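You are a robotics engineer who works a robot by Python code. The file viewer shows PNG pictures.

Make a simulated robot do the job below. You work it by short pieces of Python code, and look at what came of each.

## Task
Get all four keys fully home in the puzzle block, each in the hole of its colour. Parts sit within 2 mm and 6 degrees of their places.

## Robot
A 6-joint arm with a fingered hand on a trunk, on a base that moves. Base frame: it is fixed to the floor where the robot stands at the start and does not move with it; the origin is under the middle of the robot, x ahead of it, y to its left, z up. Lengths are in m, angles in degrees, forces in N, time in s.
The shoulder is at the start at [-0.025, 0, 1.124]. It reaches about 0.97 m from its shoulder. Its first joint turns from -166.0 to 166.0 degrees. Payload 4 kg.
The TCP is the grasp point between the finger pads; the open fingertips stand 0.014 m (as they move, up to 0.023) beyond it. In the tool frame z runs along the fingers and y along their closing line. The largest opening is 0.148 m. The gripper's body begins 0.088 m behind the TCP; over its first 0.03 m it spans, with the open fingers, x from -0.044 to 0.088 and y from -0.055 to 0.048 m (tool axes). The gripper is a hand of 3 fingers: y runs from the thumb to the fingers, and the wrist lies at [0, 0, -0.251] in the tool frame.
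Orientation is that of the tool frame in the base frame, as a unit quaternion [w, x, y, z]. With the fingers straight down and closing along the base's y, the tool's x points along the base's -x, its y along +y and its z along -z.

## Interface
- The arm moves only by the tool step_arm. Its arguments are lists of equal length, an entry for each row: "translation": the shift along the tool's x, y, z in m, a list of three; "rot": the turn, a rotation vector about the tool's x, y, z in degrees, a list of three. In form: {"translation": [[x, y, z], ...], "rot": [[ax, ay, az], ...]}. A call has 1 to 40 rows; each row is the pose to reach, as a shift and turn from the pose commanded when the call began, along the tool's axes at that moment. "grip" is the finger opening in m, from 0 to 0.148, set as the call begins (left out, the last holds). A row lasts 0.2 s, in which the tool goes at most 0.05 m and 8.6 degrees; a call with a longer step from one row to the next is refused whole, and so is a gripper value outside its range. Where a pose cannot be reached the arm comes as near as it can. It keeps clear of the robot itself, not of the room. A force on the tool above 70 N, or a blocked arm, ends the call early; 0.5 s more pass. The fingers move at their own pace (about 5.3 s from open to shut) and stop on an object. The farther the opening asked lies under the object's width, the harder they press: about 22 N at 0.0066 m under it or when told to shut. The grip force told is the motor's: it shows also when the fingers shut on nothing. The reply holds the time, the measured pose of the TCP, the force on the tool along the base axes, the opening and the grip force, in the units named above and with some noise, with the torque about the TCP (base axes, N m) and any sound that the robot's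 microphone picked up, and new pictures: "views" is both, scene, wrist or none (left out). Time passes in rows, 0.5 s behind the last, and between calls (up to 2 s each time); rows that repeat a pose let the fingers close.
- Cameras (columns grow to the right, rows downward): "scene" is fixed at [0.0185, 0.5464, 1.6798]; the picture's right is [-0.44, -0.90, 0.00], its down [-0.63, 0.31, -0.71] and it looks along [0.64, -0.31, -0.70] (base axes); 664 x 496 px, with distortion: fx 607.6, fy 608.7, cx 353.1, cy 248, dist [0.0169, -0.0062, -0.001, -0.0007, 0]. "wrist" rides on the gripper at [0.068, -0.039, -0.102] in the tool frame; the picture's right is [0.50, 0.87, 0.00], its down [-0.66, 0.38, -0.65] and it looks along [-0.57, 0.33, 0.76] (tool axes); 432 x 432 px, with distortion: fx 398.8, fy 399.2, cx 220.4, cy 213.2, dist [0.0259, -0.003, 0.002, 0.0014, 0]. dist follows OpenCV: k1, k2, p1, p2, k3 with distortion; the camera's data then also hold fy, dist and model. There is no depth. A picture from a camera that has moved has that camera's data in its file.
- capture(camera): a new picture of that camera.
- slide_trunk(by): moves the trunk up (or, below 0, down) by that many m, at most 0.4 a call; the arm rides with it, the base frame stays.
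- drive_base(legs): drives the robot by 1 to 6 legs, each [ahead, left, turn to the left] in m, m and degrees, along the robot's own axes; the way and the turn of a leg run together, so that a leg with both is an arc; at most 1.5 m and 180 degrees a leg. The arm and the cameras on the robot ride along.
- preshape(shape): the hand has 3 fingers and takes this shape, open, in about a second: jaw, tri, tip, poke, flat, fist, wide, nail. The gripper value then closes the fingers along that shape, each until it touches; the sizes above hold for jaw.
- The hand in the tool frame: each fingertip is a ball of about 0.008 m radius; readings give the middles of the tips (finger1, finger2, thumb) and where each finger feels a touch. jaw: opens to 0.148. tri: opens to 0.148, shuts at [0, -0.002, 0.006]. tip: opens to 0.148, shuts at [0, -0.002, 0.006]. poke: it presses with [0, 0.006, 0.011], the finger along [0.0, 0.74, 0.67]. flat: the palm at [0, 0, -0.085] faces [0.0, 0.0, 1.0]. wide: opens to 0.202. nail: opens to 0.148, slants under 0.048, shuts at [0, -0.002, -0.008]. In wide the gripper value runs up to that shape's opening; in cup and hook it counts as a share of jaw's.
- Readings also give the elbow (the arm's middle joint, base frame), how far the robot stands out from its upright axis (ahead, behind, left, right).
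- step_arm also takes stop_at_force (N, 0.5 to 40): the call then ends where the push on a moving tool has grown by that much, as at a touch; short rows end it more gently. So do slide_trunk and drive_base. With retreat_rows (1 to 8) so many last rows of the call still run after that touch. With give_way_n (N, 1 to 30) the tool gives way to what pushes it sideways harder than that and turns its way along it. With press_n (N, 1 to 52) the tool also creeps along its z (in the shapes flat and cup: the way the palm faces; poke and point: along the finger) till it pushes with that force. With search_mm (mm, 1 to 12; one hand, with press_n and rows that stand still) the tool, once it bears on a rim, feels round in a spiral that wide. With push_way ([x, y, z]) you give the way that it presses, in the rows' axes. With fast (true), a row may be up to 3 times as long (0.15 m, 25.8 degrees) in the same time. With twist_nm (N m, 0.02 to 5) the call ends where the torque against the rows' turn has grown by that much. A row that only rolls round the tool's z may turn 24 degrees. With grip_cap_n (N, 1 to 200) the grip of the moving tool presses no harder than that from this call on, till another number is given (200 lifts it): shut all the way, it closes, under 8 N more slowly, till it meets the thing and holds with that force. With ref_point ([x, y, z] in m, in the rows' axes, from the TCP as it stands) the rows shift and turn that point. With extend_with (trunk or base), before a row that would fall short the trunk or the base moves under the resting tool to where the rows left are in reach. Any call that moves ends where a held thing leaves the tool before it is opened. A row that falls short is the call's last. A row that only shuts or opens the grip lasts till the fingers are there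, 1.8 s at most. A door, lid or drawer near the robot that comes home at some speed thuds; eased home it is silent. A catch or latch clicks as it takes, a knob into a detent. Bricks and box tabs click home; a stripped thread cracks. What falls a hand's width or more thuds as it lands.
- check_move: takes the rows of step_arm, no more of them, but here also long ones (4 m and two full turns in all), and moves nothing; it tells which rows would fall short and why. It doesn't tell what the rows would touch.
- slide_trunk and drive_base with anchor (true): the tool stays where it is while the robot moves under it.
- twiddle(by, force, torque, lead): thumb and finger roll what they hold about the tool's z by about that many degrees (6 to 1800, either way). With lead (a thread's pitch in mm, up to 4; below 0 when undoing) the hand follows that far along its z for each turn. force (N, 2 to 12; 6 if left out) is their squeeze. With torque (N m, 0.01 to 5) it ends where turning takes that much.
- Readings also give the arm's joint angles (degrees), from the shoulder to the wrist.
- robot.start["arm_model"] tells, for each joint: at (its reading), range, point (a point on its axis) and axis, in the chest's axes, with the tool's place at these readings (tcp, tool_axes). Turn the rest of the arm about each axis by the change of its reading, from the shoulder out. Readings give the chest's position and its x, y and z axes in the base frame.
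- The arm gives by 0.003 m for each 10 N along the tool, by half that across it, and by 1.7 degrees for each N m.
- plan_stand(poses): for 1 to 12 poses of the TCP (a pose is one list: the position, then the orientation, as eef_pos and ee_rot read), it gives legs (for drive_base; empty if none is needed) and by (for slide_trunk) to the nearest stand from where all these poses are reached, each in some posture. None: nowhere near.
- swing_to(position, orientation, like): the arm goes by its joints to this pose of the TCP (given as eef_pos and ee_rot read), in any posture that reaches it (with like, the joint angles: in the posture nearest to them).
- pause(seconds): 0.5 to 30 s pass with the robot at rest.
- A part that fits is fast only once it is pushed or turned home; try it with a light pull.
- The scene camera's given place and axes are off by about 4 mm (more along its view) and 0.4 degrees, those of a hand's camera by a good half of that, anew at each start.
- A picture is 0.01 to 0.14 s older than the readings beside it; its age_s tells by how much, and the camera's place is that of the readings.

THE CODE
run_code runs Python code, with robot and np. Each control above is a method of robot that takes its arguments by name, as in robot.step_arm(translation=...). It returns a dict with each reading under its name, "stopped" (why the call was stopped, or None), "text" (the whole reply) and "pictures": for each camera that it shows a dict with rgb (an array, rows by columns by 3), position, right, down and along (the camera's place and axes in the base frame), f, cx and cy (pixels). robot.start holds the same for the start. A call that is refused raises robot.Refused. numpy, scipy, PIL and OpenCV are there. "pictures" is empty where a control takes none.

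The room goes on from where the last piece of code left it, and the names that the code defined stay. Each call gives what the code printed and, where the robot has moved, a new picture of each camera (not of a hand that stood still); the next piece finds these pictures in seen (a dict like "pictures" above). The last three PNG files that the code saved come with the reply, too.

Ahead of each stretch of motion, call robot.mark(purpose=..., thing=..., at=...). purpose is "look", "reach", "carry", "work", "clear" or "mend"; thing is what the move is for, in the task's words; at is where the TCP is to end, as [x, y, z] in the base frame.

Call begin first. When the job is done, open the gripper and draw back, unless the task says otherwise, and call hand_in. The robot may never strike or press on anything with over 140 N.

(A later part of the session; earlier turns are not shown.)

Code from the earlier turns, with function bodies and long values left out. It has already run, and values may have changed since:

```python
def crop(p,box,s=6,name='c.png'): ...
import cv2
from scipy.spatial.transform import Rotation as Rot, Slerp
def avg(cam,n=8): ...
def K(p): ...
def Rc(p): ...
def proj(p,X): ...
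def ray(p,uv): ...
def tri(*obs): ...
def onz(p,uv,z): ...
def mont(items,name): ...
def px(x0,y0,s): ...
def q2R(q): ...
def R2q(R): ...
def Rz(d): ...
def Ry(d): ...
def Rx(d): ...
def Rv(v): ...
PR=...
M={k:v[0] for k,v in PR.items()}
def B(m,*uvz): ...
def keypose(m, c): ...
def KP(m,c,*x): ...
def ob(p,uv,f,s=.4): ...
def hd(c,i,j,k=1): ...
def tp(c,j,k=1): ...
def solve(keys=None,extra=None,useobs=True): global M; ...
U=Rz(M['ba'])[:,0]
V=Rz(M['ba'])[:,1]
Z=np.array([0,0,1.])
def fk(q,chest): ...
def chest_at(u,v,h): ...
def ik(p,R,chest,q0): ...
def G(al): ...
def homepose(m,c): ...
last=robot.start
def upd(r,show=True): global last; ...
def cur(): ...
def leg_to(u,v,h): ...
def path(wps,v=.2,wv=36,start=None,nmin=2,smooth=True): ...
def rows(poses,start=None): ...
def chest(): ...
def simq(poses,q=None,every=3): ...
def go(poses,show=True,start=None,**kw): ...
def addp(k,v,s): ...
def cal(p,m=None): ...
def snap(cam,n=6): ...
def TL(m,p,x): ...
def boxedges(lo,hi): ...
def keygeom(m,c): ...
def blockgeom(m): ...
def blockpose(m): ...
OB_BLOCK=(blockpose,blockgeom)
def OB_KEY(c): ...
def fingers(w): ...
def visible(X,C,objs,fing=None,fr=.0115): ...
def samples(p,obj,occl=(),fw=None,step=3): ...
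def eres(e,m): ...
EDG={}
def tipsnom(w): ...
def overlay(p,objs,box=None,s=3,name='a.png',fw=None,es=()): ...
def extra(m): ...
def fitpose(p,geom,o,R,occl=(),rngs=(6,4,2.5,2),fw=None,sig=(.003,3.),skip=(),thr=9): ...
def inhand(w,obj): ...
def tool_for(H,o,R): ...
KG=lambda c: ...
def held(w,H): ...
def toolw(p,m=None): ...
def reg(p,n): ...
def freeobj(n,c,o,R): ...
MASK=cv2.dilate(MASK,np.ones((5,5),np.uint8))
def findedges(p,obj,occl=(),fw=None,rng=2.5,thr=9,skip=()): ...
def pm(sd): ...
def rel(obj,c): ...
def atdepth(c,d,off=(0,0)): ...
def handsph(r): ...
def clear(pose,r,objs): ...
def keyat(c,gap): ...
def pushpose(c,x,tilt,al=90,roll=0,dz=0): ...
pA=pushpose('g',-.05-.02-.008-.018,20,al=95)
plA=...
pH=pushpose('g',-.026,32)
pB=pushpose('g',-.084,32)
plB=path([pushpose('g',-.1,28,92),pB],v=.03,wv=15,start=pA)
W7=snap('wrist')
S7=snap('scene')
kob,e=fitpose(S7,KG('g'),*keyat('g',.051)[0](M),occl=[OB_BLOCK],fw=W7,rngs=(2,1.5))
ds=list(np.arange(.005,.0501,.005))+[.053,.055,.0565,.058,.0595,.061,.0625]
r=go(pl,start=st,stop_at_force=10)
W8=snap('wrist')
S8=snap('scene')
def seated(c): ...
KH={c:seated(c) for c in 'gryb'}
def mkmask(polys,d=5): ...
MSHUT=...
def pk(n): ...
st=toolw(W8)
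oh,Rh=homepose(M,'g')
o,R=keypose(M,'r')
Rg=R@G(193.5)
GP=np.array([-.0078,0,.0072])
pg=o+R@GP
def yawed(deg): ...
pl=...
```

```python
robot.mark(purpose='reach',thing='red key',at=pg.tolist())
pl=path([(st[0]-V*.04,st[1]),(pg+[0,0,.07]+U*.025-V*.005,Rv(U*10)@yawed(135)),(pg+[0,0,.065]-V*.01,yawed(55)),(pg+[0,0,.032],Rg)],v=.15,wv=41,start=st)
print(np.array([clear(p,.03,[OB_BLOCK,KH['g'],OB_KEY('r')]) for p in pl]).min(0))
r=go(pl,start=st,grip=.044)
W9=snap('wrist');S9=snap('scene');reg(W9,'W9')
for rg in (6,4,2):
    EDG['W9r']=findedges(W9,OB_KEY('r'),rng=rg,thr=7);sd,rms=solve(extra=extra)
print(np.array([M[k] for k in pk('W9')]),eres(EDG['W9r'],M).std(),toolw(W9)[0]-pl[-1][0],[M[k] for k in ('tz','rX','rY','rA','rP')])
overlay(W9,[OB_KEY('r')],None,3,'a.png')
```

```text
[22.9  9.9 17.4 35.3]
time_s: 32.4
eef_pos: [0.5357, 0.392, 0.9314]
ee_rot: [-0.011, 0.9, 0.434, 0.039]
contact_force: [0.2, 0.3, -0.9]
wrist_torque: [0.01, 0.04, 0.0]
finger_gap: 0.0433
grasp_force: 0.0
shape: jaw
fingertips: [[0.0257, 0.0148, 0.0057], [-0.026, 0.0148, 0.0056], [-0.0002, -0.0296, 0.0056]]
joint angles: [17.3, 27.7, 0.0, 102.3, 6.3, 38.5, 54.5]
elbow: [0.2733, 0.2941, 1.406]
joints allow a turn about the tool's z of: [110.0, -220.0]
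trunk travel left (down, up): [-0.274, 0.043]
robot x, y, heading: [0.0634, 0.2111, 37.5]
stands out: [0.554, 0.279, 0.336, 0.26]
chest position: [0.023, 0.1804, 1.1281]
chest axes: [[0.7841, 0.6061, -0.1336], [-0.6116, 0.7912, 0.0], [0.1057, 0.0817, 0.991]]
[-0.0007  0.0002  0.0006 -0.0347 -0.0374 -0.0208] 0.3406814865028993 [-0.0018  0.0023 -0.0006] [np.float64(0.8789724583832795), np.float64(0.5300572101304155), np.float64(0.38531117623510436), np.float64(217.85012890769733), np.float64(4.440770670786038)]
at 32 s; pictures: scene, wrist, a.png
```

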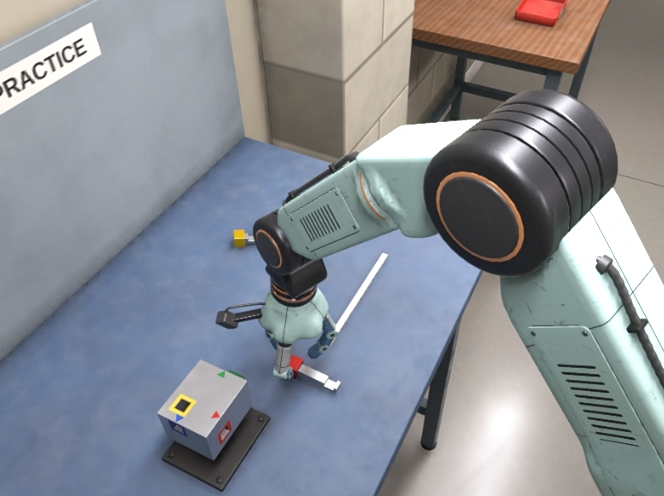

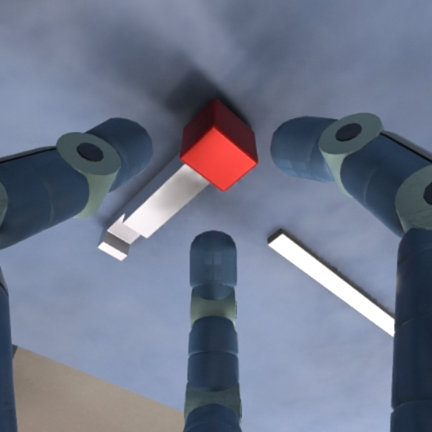

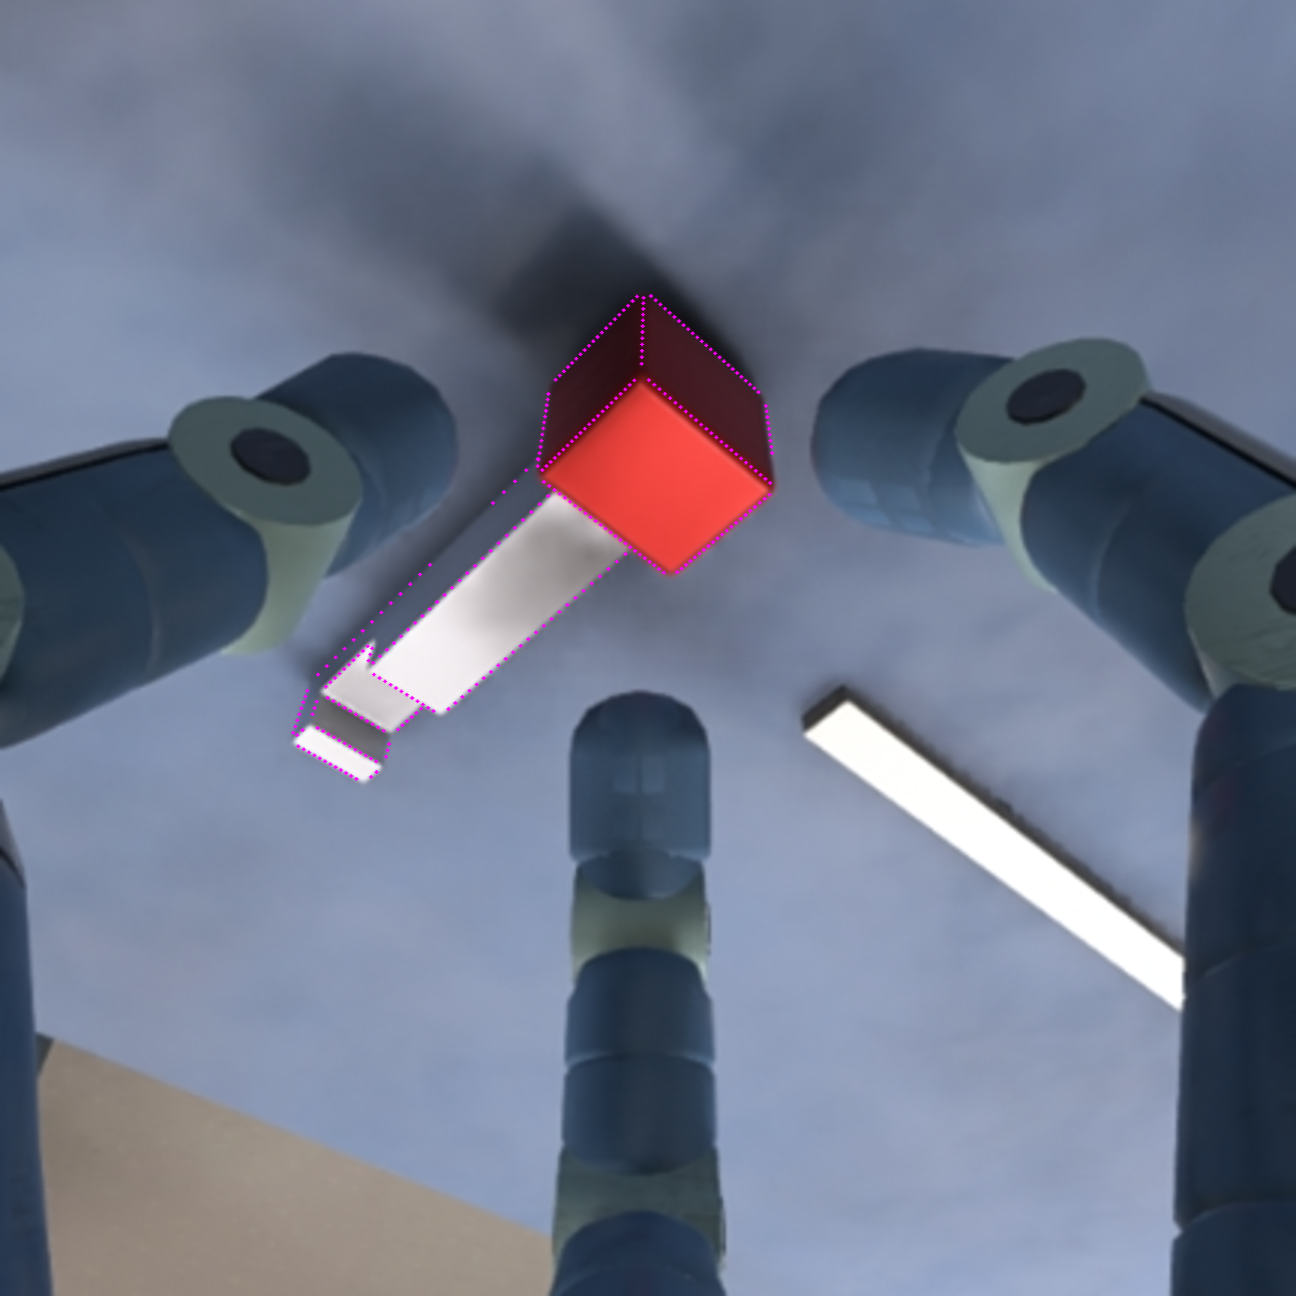

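```python
def pick(c,al,w):
    o,R=keypose(M,c);Rg=R@G(al);pg=o+R@GP;st=toolw(w)
    pl=path([(pg+[0,0,.018],Rg),(pg,Rg)],v=.06,start=st)
    r=go(pl,start=st,show=False);print(r['stopped'],r['contact_force'],r.get('touch'))
    w2=snap('wrist',2);kob,e=fitpose(w2,KG(c),o,R);ok,Rk=kob[0](M);t,Rt=toolw(w2);err=Rk.T@(t-ok)-GP;print('err',err)
    assert np.abs(err).max()<.004 and r['stopped'] is None
    d=-Rk@err if np.abs(err).max()>.0012 else np.zeros(3)
    r=go([(t+d,Rt)]*(6 if d.any() else 1),start=(t,Rt),grip=0.)
    w3=snap('wrist');w3['mask']=MASK;kob,e=fitpose(w3,KG(c),o,R);overlay(w3,[kob],None,3,'a.png')
    return w3,inhand(w3,kob)
W10,H=pick('r',193.5,W9);print(H)
```

```text
None [0.2, 0.1, -1.3] None
 fit n 204 rms 0.33 shift [-0.0006  0.0021 -0.0004] rot [-0.4309 -0.2731 -0.173 ]
err [-0.0002 -0.001   0.0007]
time_s: 35.3
eef_pos: [0.537, 0.391, 0.8991]
ee_rot: [-0.008, 0.901, 0.433, 0.035]
contact_force: [-1.0, -0.6, 0.2]
mean force: [0.05, -0.22, 0.21]
wrist_torque: [-0.01, -0.01, 0.03]
finger_gap: 0.0223
grasp_force: 22.1
shape: jaw
fingertips: [[0.015, 0.0076, 0.0051], [-0.0152, 0.0095, 0.0057], [-0.0002, -0.0167, 0.005]]
touch: [[0.0102, 0.0072, 0.0049], [-0.0108, 0.008, 0.0058], [-0.0011, -0.0119, 0.0051]]
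joint angles: [17.2, 31.2, 0.0, 102.3, 6.2, 35.5, 54.5]
elbow: [0.2875, 0.3001, 1.3935]
joints allow a turn about the tool's z of: [110.0, -220.0]
trunk travel left (down, up): [-0.274, 0.043]
robot x, y, heading: [0.0634, 0.2111, 37.5]
stands out: [0.556, 0.279, 0.336, 0.26]
chest position: [0.023, 0.1804, 1.1281]
chest axes: [[0.7841, 0.6061, -0.1336], [-0.6116, 0.7912, 0.0], [0.1057, 0.0817, 0.991]]
 fit n 139 rms 0.28 shift [-0.      0.0016  0.001 ] rot [-0.7633  0.7545 -0.3427]
(array([-0.0082, -0.0015,  0.0064]), array([[-0.9707, -0.2391, -0.0225],
       [-0.2392,  0.9709,  0.0062],
       [ 0.0204,  0.0114, -0.9997]]))
at 35 s; pictures: scene, wrist, a.png
```

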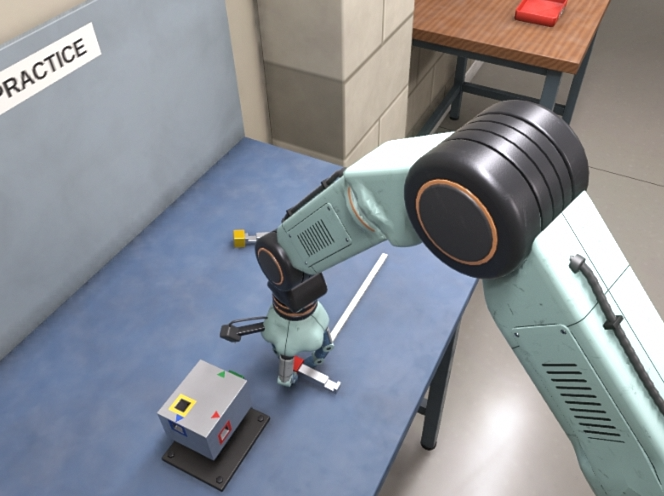

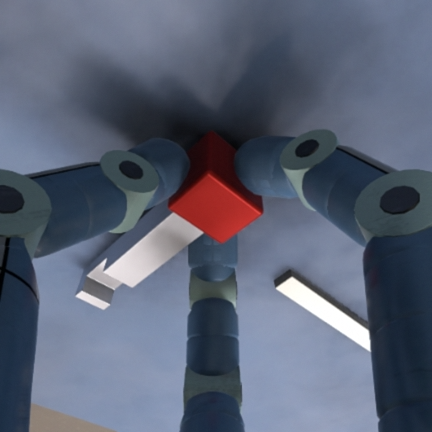

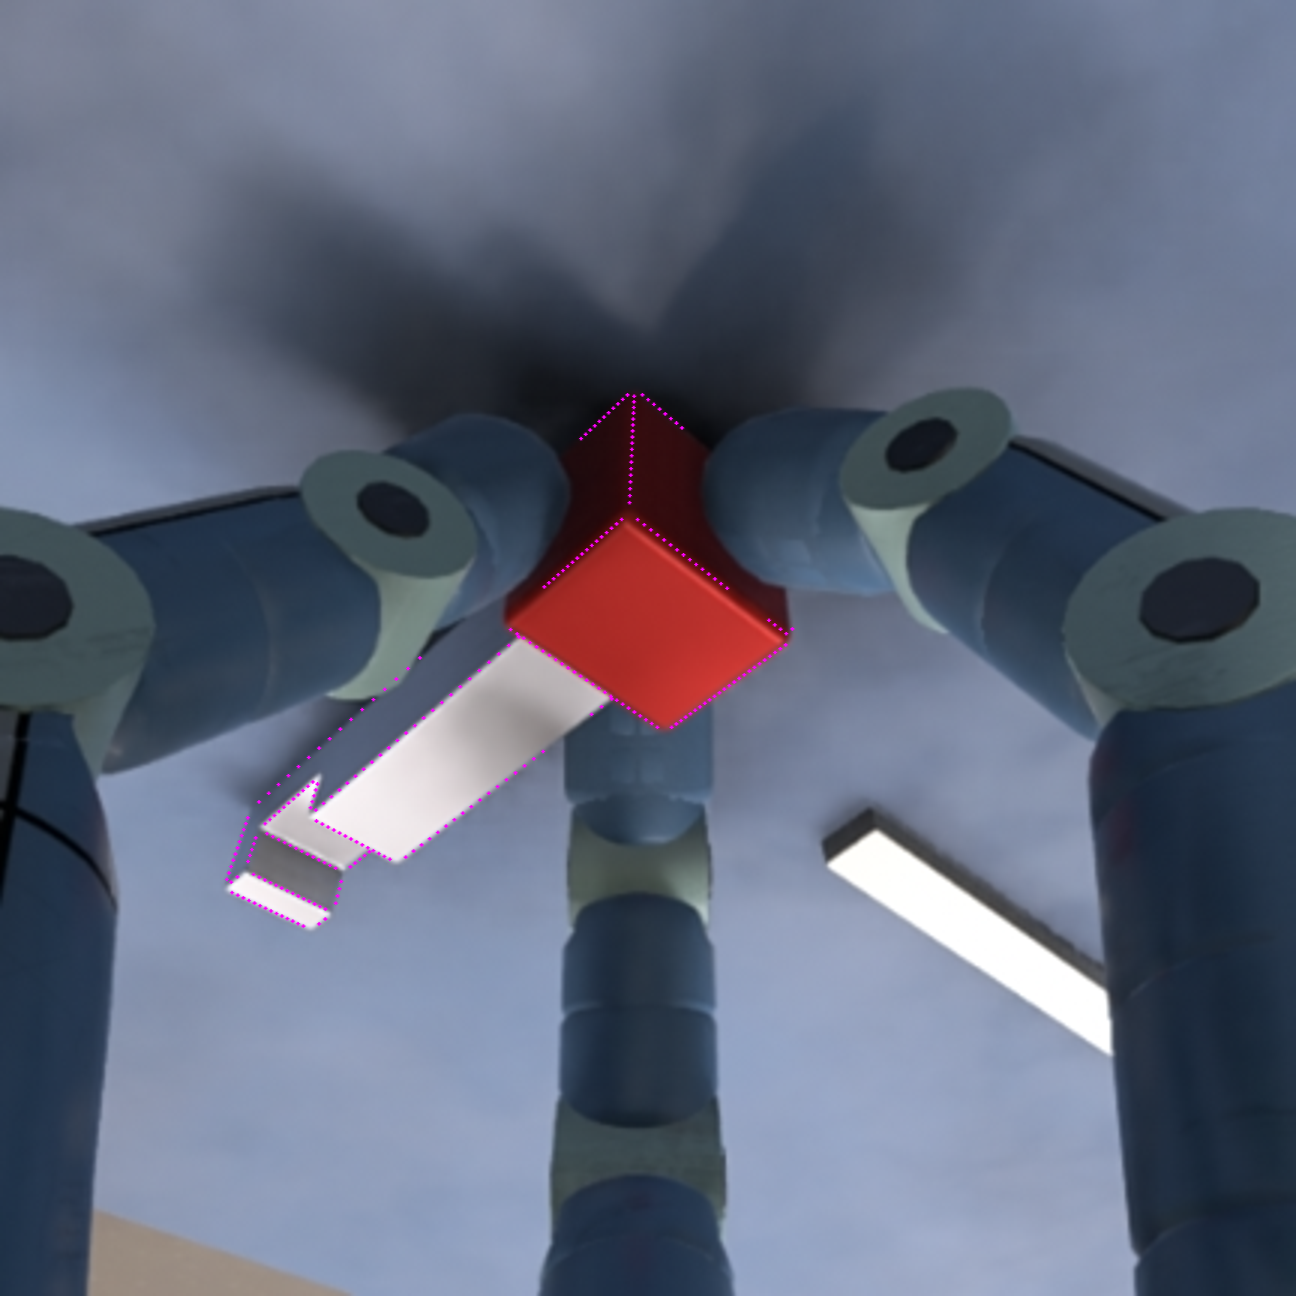

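```python
st=toolw(W10);oh,Rh=homepose(M,'r')
pe,Re=atdepth('r',-.022)
q0=np.array(last['joint angles'])
for d in (-.022,.03):
    qe,e=ik(*atdepth('r',d),chest(),[-30,57,0,96,-62,104,-29]);print(qe.round(0),e)
qe,e=ik(pe,Re,chest(),qe)
def keyclear(pose,c,objs):
    o=pose[0]+pose[1]@H[0];x=pose[1]@H[1][:,0];X=o+np.linspace(-.01,M['L'+c],10)[:,None]*x;out=[]
    for pf,gf in objs:
        oo,R=pf(M);xx=(X-oo)@R
        out.append(min(np.linalg.norm(np.maximum(np.maximum(np.array(lo)-xx,xx-np.array(hi)),0),axis=1).min()-.01 for lo,hi in gf(M)[1]))
    return (np.array(out+[X[:,2].min()-.01-M['tz']])*1e3).round(1)
Rj=lambda s:fk(q0+(qe-q0)*s,chest())[1]
def uvz(u,v,z): return u*U+v*V+z*Z
print(st[0]@U,st[0]@V,pe@U,pe@V)
pl=path([(st[0]+Z*.06,st[1]),(uvz(.6,0.0,1.0),Rj(.3)),(uvz(.55,.09,1.0),Rj(.7)),(pe-U*.03+Z*.008,Re),(pe,Re)],v=.15,wv=41,start=st)
print(len(pl));simq(pl,every=2)
print(np.array([np.r_[clear(p,.018,[OB_BLOCK,KH['g']]),keyclear(p,'r',[OB_BLOCK,KH['g']])] for p in pl]));print(robot.check_move(**rows(pl,st))['text'])
```

```text
[-32.  55.   0. 101. -61. 102. -28.] 1.1992248257843072e-14
[-29.  58.   0.  91. -66. 104. -35.] 6.368182264613498e-11
0.6628476332782461 -0.022086400342392152 0.5744792344332782 0.14524622832072856
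26
0 [0.537 0.389 0.912] [ 17.  30.   0. 102.   6.  37.  54.] 0.0
2 [0.524 0.385 0.959] [17. 26.  0. 99.  2. 49. 48.] 0.0
4 [0.508 0.38  0.978] [15. 27.  0. 95. -3. 60. 38.] 0.0
6 [0.491 0.376 0.987] [12. 28.  0. 93. -8. 67. 30.] 0.0
8 [0.473 0.375 0.994] [  8.  29.   0.  92. -13.  74.  22.] 0.0
10 [0.454 0.379 0.998] [  3.  30.   0.  91. -19.  80.  14.] 0.0
12 [0.435 0.385 1.   ] [ -2.  32.   0.  92. -25.  84.   8.] 0.0
14 [0.416 0.393 1.   ] [ -8.  34.   0.  94. -30.  88.   1.] 0.0
16 [0.397 0.402 0.998] [-13.  36.   0.  96. -36.  91.  -5.] 0.0
18 [0.38  0.412 0.993] [-19.  39.   0.  99. -42.  94. -10.] 0.0
20 [0.365 0.424 0.984] [-25.  43.   0. 101. -47.  96. -15.] 0.0
22 [0.354 0.438 0.971] [-30.  48.   0. 103. -53.  99. -20.] 0.0
24 [0.357 0.46  0.955] [-32.  54.   0. 102. -60. 101. -26.] 0.0
25 [0.365 0.467 0.952] [-32.  55.   0. 101. -61. 102. -28.] 0.0
[[ 38.3  43.4  17.6  93.8  80.7  10.5]
 [ 44.8  52.   44.3  90.3  77.   39.1]
 [ 51.9  62.7  64.9  88.6  78.   63.9]
 [ 62.3  65.9  75.   87.7  80.4  75.1]
 [ 72.6  62.5  81.   87.7  84.1  82.2]
 [ 63.5  60.4  85.1  88.4  88.4  87.4]
 [ 53.3  59.5  88.5  88.9  92.7  91.8]
 [ 42.6  56.6  91.2  89.3  96.7  95.6]
 [ 33.4  56.1  93.2  89.7 100.7  98.7]
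 [ 28.1  58.8  94.8  90.3 104.5 101.1]
 [ 29.1  64.7  95.6  91.  108.2 103. ]
 [ 36.5  72.   94.7  92.2 112.  104.3]
 [ 46.3  81.2  93.7  93.6 115.9 105.2]
 [ 46.2  86.7  92.5  95.5 119.9 105.7]
 [ 41.6  83.5  91.2  98.  123.8 105.7]
 [ 38.8  80.   89.8  97.8 124.  105.3]
 [ 39.   78.1  88.1  92.9 119.3 104.3]
 [ 37.8  78.1  86.1  83.3 110.2 102.7]
 [ 40.8  81.9  83.6  70.6 100.8 100.3]
 [ 44.2  83.4  80.4  59.3  92.8  96.9]
 [ 53.3  85.4  76.5  51.   85.3  92.6]
 [ 59.6  88.4  69.   46.   78.8  87.1]
 [ 64.1  92.6  55.1  41.9  75.3  80.9]
 [ 66.2  95.6  41.2  35.5  65.8  73.6]
 [ 60.7  91.4  28.8  22.7  51.4  65.7]
 [ 52.2  83.3  23.6  12.   40.8  62.2]]
would fall short: row 25, 26 (row 25: joint 6 at its end (1 is at the shoulder); short by 0.007 m and 149.0 degrees; another posture of the arm reaches the last pose; with extend_with the robot looks for a place from which the rows are in reach)
fingertips at the last pose, as now bent (base frame): [[0.355, 0.455, 0.947], [0.379, 0.473, 0.939], [0.371, 0.467, 0.968]]
at 35 s; pictures: scene, wrist
```

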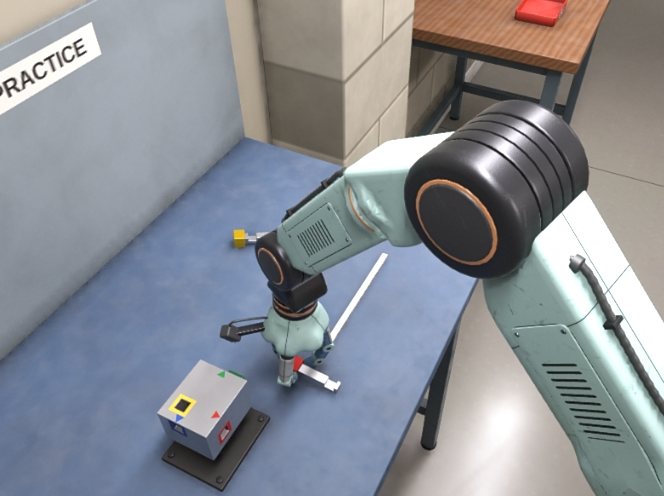

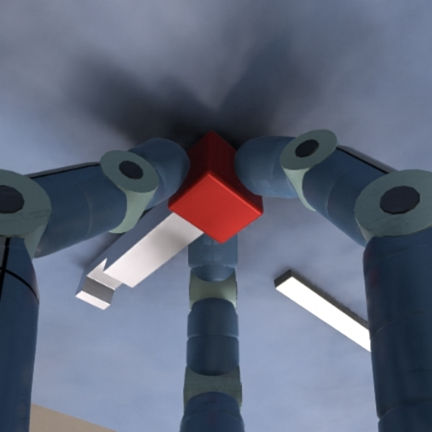

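```python
def rows(poses,start=None):
    p0,R0=start or cur();rv=[];prev=np.zeros(3)
    for p,R in poses:
        v=np.degrees(Rot.from_matrix(R0.T@R).as_rotvec());n=np.linalg.norm(v)
        if n>90:
            v2=v*(1-360/n)
            if np.linalg.norm(v2-prev)<np.linalg.norm(v-prev): v=v2
        rv.append(v.tolist());prev=v
    return dict(translation=[(R0.T@(p-p0)).tolist() for p,R in poses],rot=rv)
pl=path([(st[0]+Z*.06,st[1]),(uvz(.6,0.0,1.0),Rj(.3)),(uvz(.55,.09,1.0),Rj(.7)),(pe-U*.03+Z*.008,Re),(pe,Re)],v=.15,wv=38,start=st)
rr=rows(pl,st);print(np.linalg.norm(rr['rot'],axis=1).round(0),np.linalg.norm(np.diff(rr['rot'],axis=0),axis=1).round(1))
print(robot.check_move(**rr)['text'])
```

```text
[  0.   4.  11.  19.  26.  34.  41.  48.  56.  63.  70.  78.  85.  92. 100. 107. 114. 122. 129. 136. 143. 150. 157. 164. 171. 178. 183. 184.] [3.7 7.3 7.4 7.4 7.4 7.4 7.4 7.4 7.4 7.4 7.4 7.4 7.4 7.4 7.4 7.4 7.4 7.4 7.4 7.5 7.6 7.7 7.8 7.9 8.  6.1 1. ]
every row is in reach
fingertips at the last pose, as now bent (base frame): [[0.355, 0.455, 0.947], [0.379, 0.473, 0.939], [0.371, 0.467, 0.968]]
at 35 s; pictures: scene, wrist
```

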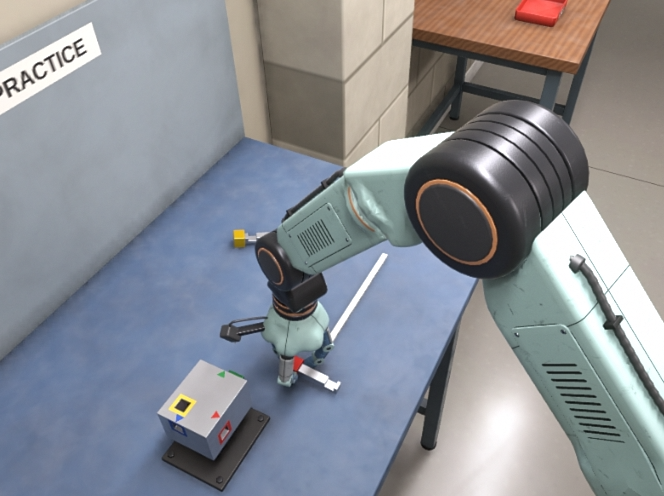

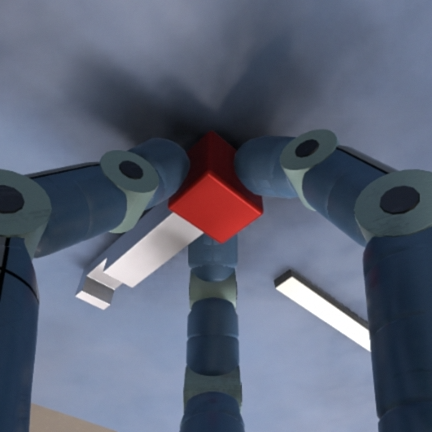

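```python
robot.mark(purpose='carry',thing='red key',at=pe.tolist())
r=go(pl,start=st)
W11=snap('wrist');W11['mask']=MASK;S11=snap('scene');print(toolw(W11)[0]-pe)
kob,e=fitpose(W11,KG('r'),*held(W11,H));rel(kob,'r')
overlay(W11,[kob,OB_BLOCK],None,3,'a.png');overlay(S11,[kob,OB_BLOCK],(150,350,350,496),6,'b.png')
```

```text
time_s: 41.3
eef_pos: [0.3645, 0.4677, 0.9522]
ee_rot: [-0.153, 0.313, -0.638, 0.687]
contact_force: [0.3, -0.1, -0.6]
wrist_torque: [0.01, 0.03, -0.01]
finger_gap: 0.0221
grasp_force: 21.4
shape: jaw
fingertips: [[0.0153, 0.0084, 0.0047], [-0.0152, 0.0095, 0.0057], [-0.0002, -0.0167, 0.005]]
touch: [[0.0096, 0.0082, 0.0051], [-0.0114, 0.0083, 0.006], [-0.001, -0.0124, 0.005]]
joint angles: [-31.9, 54.9, 0.0, 100.0, -61.5, 102.1, -27.8]
elbow: [0.1774, 0.5179, 1.2698]
joints allow a turn about the tool's z of: [200.0, -140.0]
trunk travel left (down, up): [-0.274, 0.043]
robot x, y, heading: [0.0634, 0.2111, 37.5]
stands out: [0.443, 0.279, 0.336, 0.26]
chest position: [0.0231, 0.1804, 1.1281]
chest axes: [[0.7841, 0.6061, -0.1337], [-0.6116, 0.7912, 0.0001], [0.1058, 0.0817, 0.991]]
[-0.0014  0.0006 -0.0011]
 fit n 149 rms 0.52 shift [ 0.0002  0.0006 -0.0002] rot [-1.108  -0.1326 -0.6375]
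tip in hole frame mm [-22.51   0.64   1.01] head [-88.42   1.68   1.13] rot [-1.16  0.11 -0.9 ]
at 41 s; pictures: scene, wrist, a.png, b.png
```

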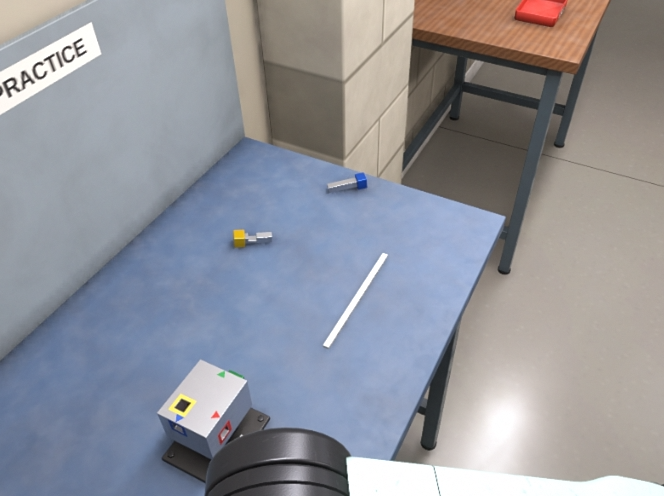

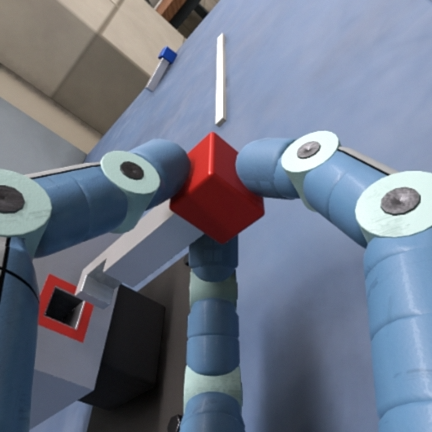

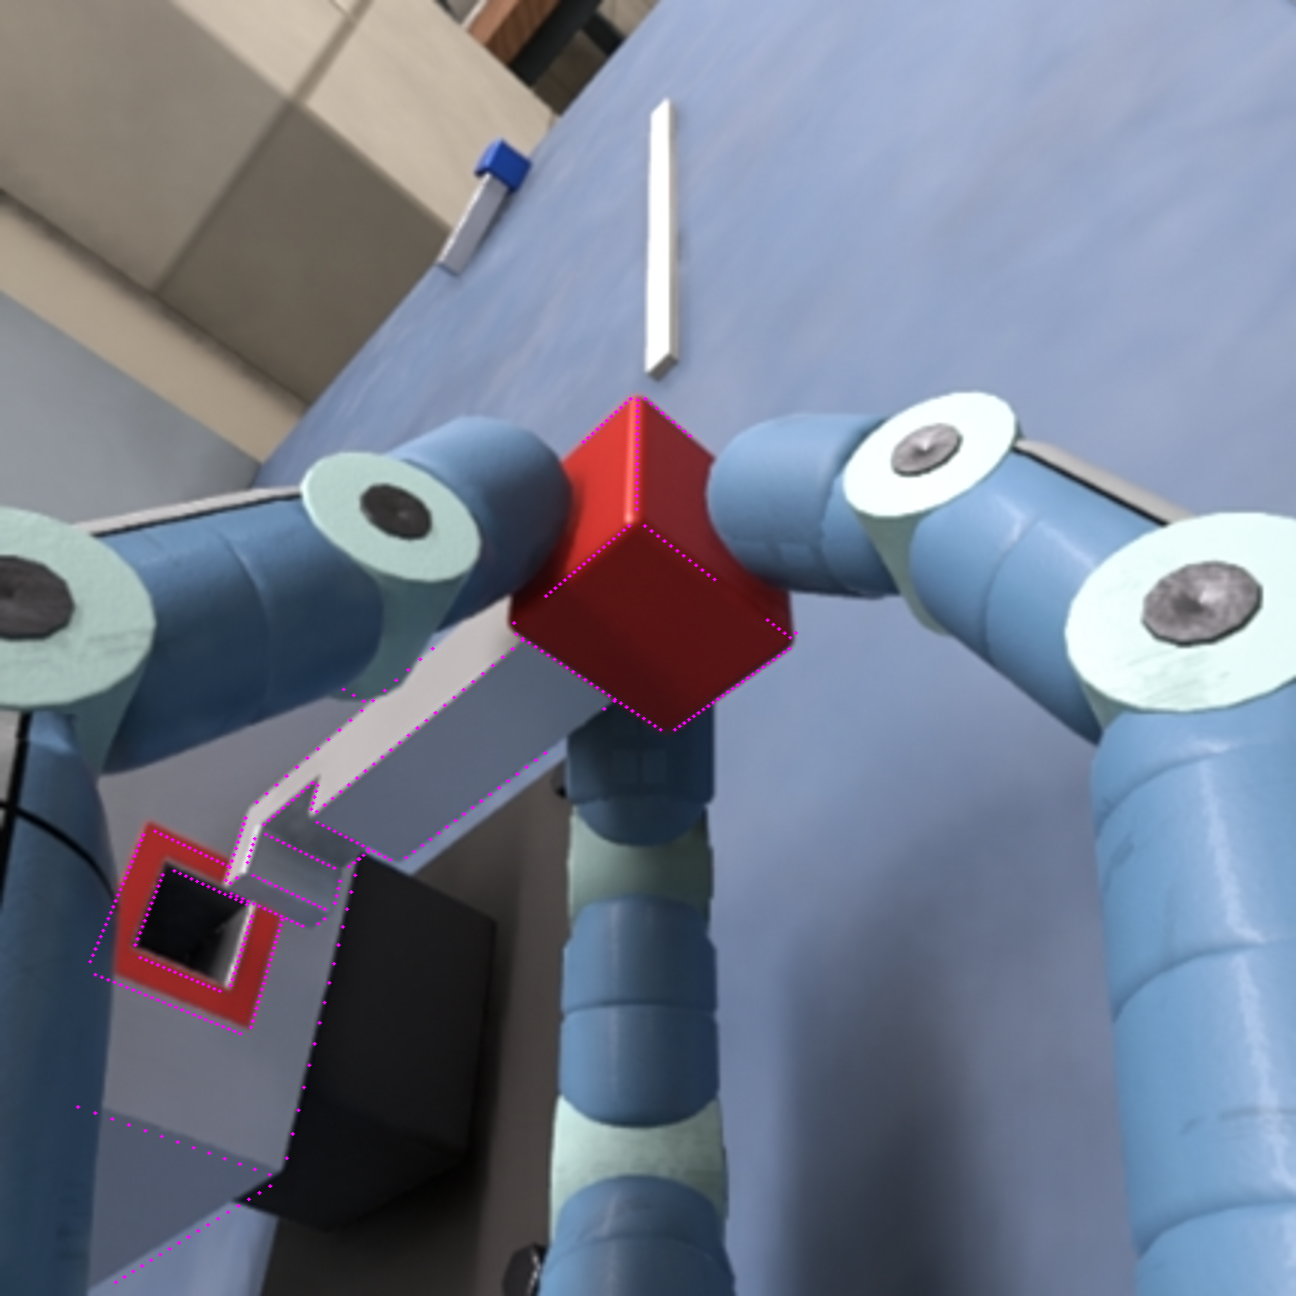

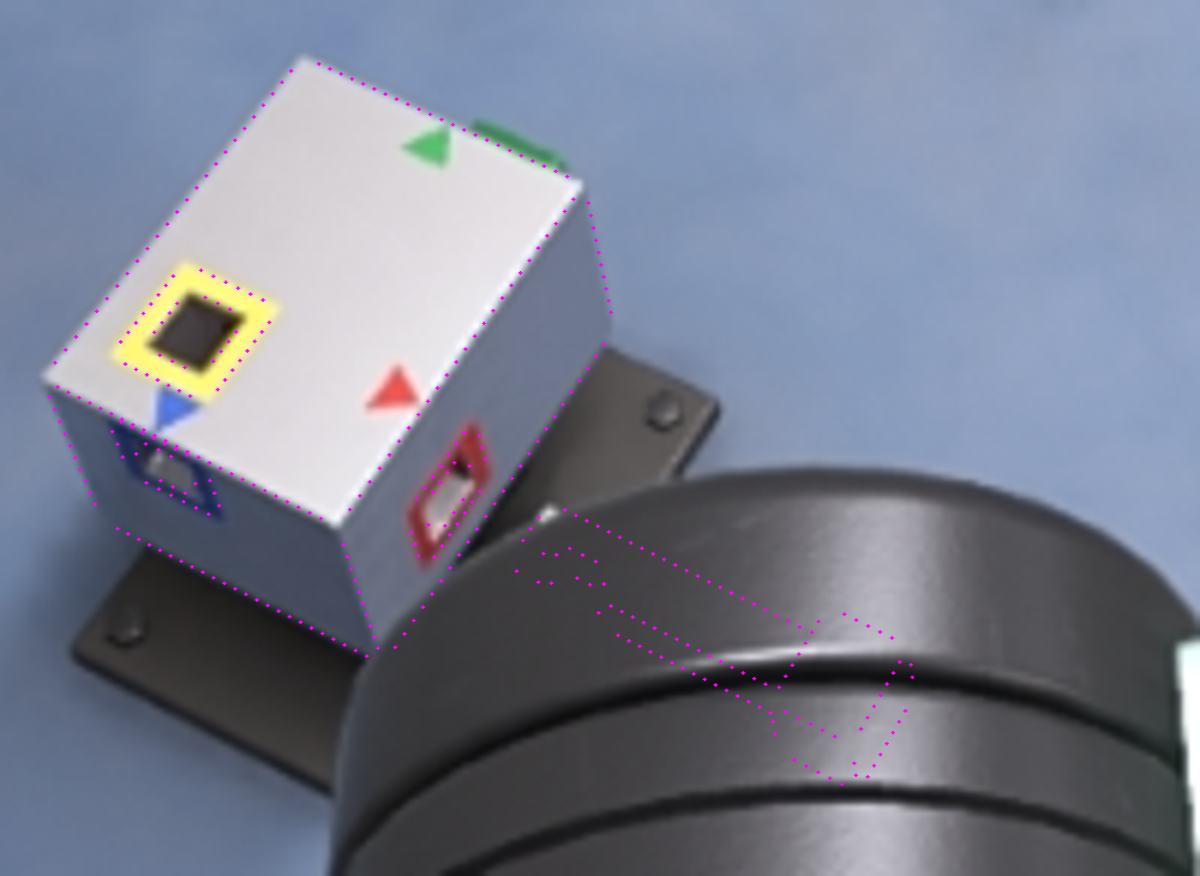

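```python
reg(W11,'W11')
for i in range(3): PR['W11_t%d'%i]=(0,.001);PR['W11_r%d'%i]=(0,.15)
K11=freeobj('K11','r',*kob[0](M))
ob(S11,px(150,350,6)(550,504),lambda m:K11[0](m)[0]+K11[0](m)[1]@[m['Lr'],-m['sw'],-m['sw']],.5)
for rg in (4,2.5,1.7):
    EDG['W11B']=findedges(W11,OB_BLOCK,[K11],rng=rg,thr=6);EDG['W11k']=findedges(W11,K11,rng=min(rg,2),thr=5);EDG['W11b']=findedges(W11,OB_KEY('b'),rng=min(rg,2.5))
    sd,rms=solve(extra=extra);rel(K11,'r')
pm(sd);print(np.array([M[k] for k in pk('W11')]),np.array([sd[k] for k in pk('K11')]),{k:(len(e['ei']),float(eres(e,M).std().round(2))) for k,e in EDG.items() if '11' in k})
print(inhand(W11,K11))
overlay(W11,[K11,OB_BLOCK],(20,220,180,420),6,'a.png',es=[EDG['W11B'],EDG['W11k']])
```

```text
tip in hole frame mm [-22.82   0.68   2.29] head [-88.71   1.46   2.55] rot [-0.98  0.23 -0.68]
tip in hole frame mm [-22.83   0.73   2.33] head [-88.72   1.56   2.6 ] rot [-0.99  0.24 -0.72]
tip in hole frame mm [-22.82   0.71   2.31] head [-88.7    1.5    2.57] rot [-1.1   0.24 -0.69]
tz 0.8792±0.0006; bx 0.4812±0.0014; by 0.4736±0.0015; bz 0.9882±0.0005; ba 37.7487±0.1413; LU 0.0749±0.0002; LV 0.0898±0.0002; LZ 0.0598±0.0002; gu 0.0351±0.0002; gz -0.0440±0.0001; rv 0.0598±0.0002; rz -0.0369±0.0002; yu 0.0532±0.0002; yv 0.0668±0.0002; bu 0.0463±0.0003; bzz -0.0141±0.0009; fo 0.0125±0.0000; fi 0.0075±0.0001; hw 0.0119±0.0000; hl 0.0199±0.0001; sw 0.0068±0.0000; Lg 0.0799±0.0003; Lr 0.0659±0.0002; Ly 0.0498±0.0005; Lb 0.0596±0.0005; gX 0.6826±0.0015; gY -0.0049±0.0017; gA 13.7850±0.1694; gP 3.5837±0.0853; rX 0.5300±0.0014; rY 0.3852±0.0015; rA 217.9094±0.1600; rP 4.4403±0.0858; yX 0.8393±0.0017; yY 0.3676±0.0019; yA -105.9611±0.9509; yP 5.2425±0.8517; bX 0.8992±0.0017; bY 0.1087±0.0020; bA 78.9789±0.6028; bP 4.8269±0.1074; st0 -0.0024±0.0018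; sr0 0.2409±0.0746; wt0 0.0028±0.0003; wr0 -0.2131±0.0723; st1 0.0013±0.0015; sr1 -0.1138±0.1094; wt1 -0.0024±0.0003; wr1 0.0219±0.0844; st2 0.0086±0.0017; sr2 0.3776±0.1072; wt2 0.0001±0.0005; wr2 -0.1515±0.0756; ox0 0.0004±0.0014; oy0 0.0004±0.0014; oa0 -0.0018±0.1114; ox1 -0.0008±0.0014; oy1 -0.0011±0.0014; oa1 -0.0034±0.1052; rf 0.0087±0.0002; Ng 0.0598±0.0002; Nr 0.0529±0.0002; Ny 0.0142±0.0007; nw 0.0075±0.0001; gapg 0.0001±0.0004; gapr 0.0000±0.0100; gapy 0.0000±0.0100; gapb 0.0000±0.0100
[-0.0008  0.0005  0.0003 -0.0342  0.1304 -0.0657] [0.0014 0.0006 0.0015 0.301  0.2002 0.1766] {'W11B': (118, 0.37), 'W11k': (150, 0.43), 'W11b': (22, 0.68)}
(array([-0.0085, -0.0011,  0.0065]), array([[-0.9684, -0.248 , -0.026 ],
       [-0.2486,  0.9683,  0.0252],
       [ 0.019 ,  0.0309, -0.9993]]))
at 41 s; pictures: a.png
```

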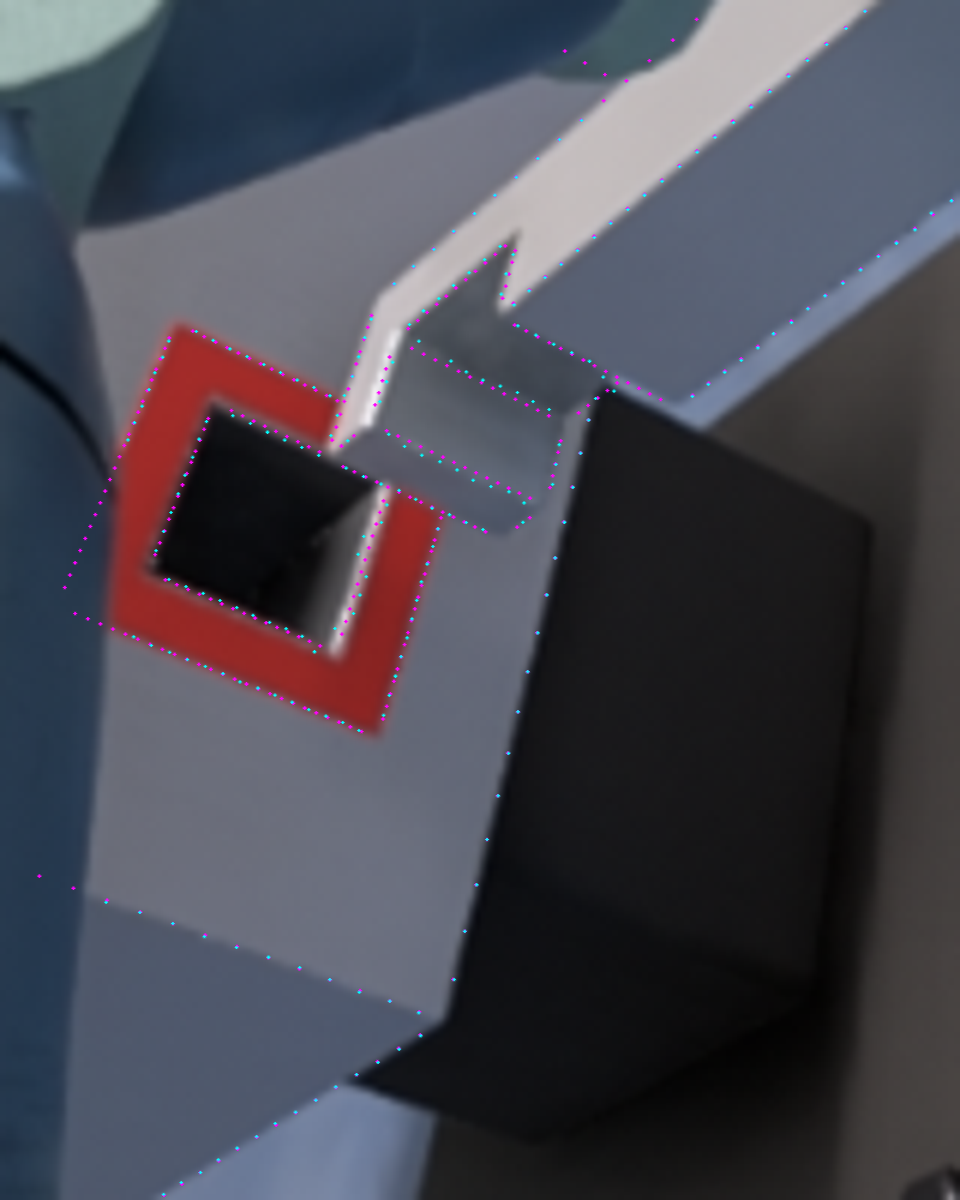

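```python
H=inhand(W11,K11);oh,Rh=homepose(M,'r');st=toolw(W11)
print([(d,clear(atdepth('r',d),.018,[OB_BLOCK]),clear(atdepth('r',d),.03,[OB_BLOCK])) for d in (.026,.028,.03)])
pl=[atdepth('r',d) for d in (-.019,-.015,-.01,-.006,-.003,-.001,.001,.003,.006,.01,.015,.02,.024,.027)]
robot.mark(purpose='work',thing='red key',at=pl[-1][0].tolist())
r=go(pl,start=st,stop_at_force=6)
W12=snap('wrist');W12['mask']=MASK;S12=snap('scene');print(Rh.T@(toolw(W12)[0]-pl[-1][0]))
kob,e=fitpose(W12,KG('r'),*held(W12,H),occl=[OB_BLOCK]);rel(kob,'r')
overlay(W12,[kob,OB_BLOCK],None,3,'a.png')
```

```text
[(0.026, array([ 9.8, 27.4]), array([ 6.3, 23.7])), (0.028, array([ 8. , 27.4]), array([ 4.5, 23.7])), (0.03, array([ 6.2, 27.4]), array([ 2.7, 23.7]))]
time_s: 44.5
eef_pos: [0.4063, 0.4986, 0.953]
ee_rot: [-0.149, 0.32, -0.641, 0.681]
contact_force: [-0.3, -0.1, 0.8]
wrist_torque: [0.01, -0.01, -0.02]
finger_gap: 0.022
grasp_force: 22.2
shape: jaw
fingertips: [[0.0153, 0.0084, 0.0047], [-0.0167, 0.0101, 0.0066], [-0.0002, -0.0167, 0.005]]
touch: [[0.0093, 0.0087, 0.0054], [-0.012, 0.0089, 0.0059], [-0.0008, -0.0118, 0.0048]]
joint angles: [-29.0, 56.8, 0.0, 91.1, -65.4, 102.9, -35.3]
elbow: [0.1923, 0.5179, 1.2561]
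joints allow a turn about the tool's z of: [200.0, -130.0]
trunk travel left (down, up): [-0.274, 0.043]
robot x, y, heading: [0.0634, 0.2111, 37.5]
stands out: [0.493, 0.279, 0.336, 0.26]
chest position: [0.023, 0.1804, 1.1281]
chest axes: [[0.7841, 0.6061, -0.1336], [-0.6116, 0.7912, 0.0], [0.1057, 0.0817, 0.991]]
[ 0.0004 -0.0004 -0.0009]
 fit n 74 rms 0.36 shift [-0.0001  0.0001 -0.0001] rot [-0.3915 -0.7076 -0.297 ]
tip in hole frame mm [27.26 -1.03 -0.07] head [-38.62  -0.35  -0.93] rot [-0.42 -0.75 -0.6 ]
at 45 s; pictures: scene, wrist, a.png
```

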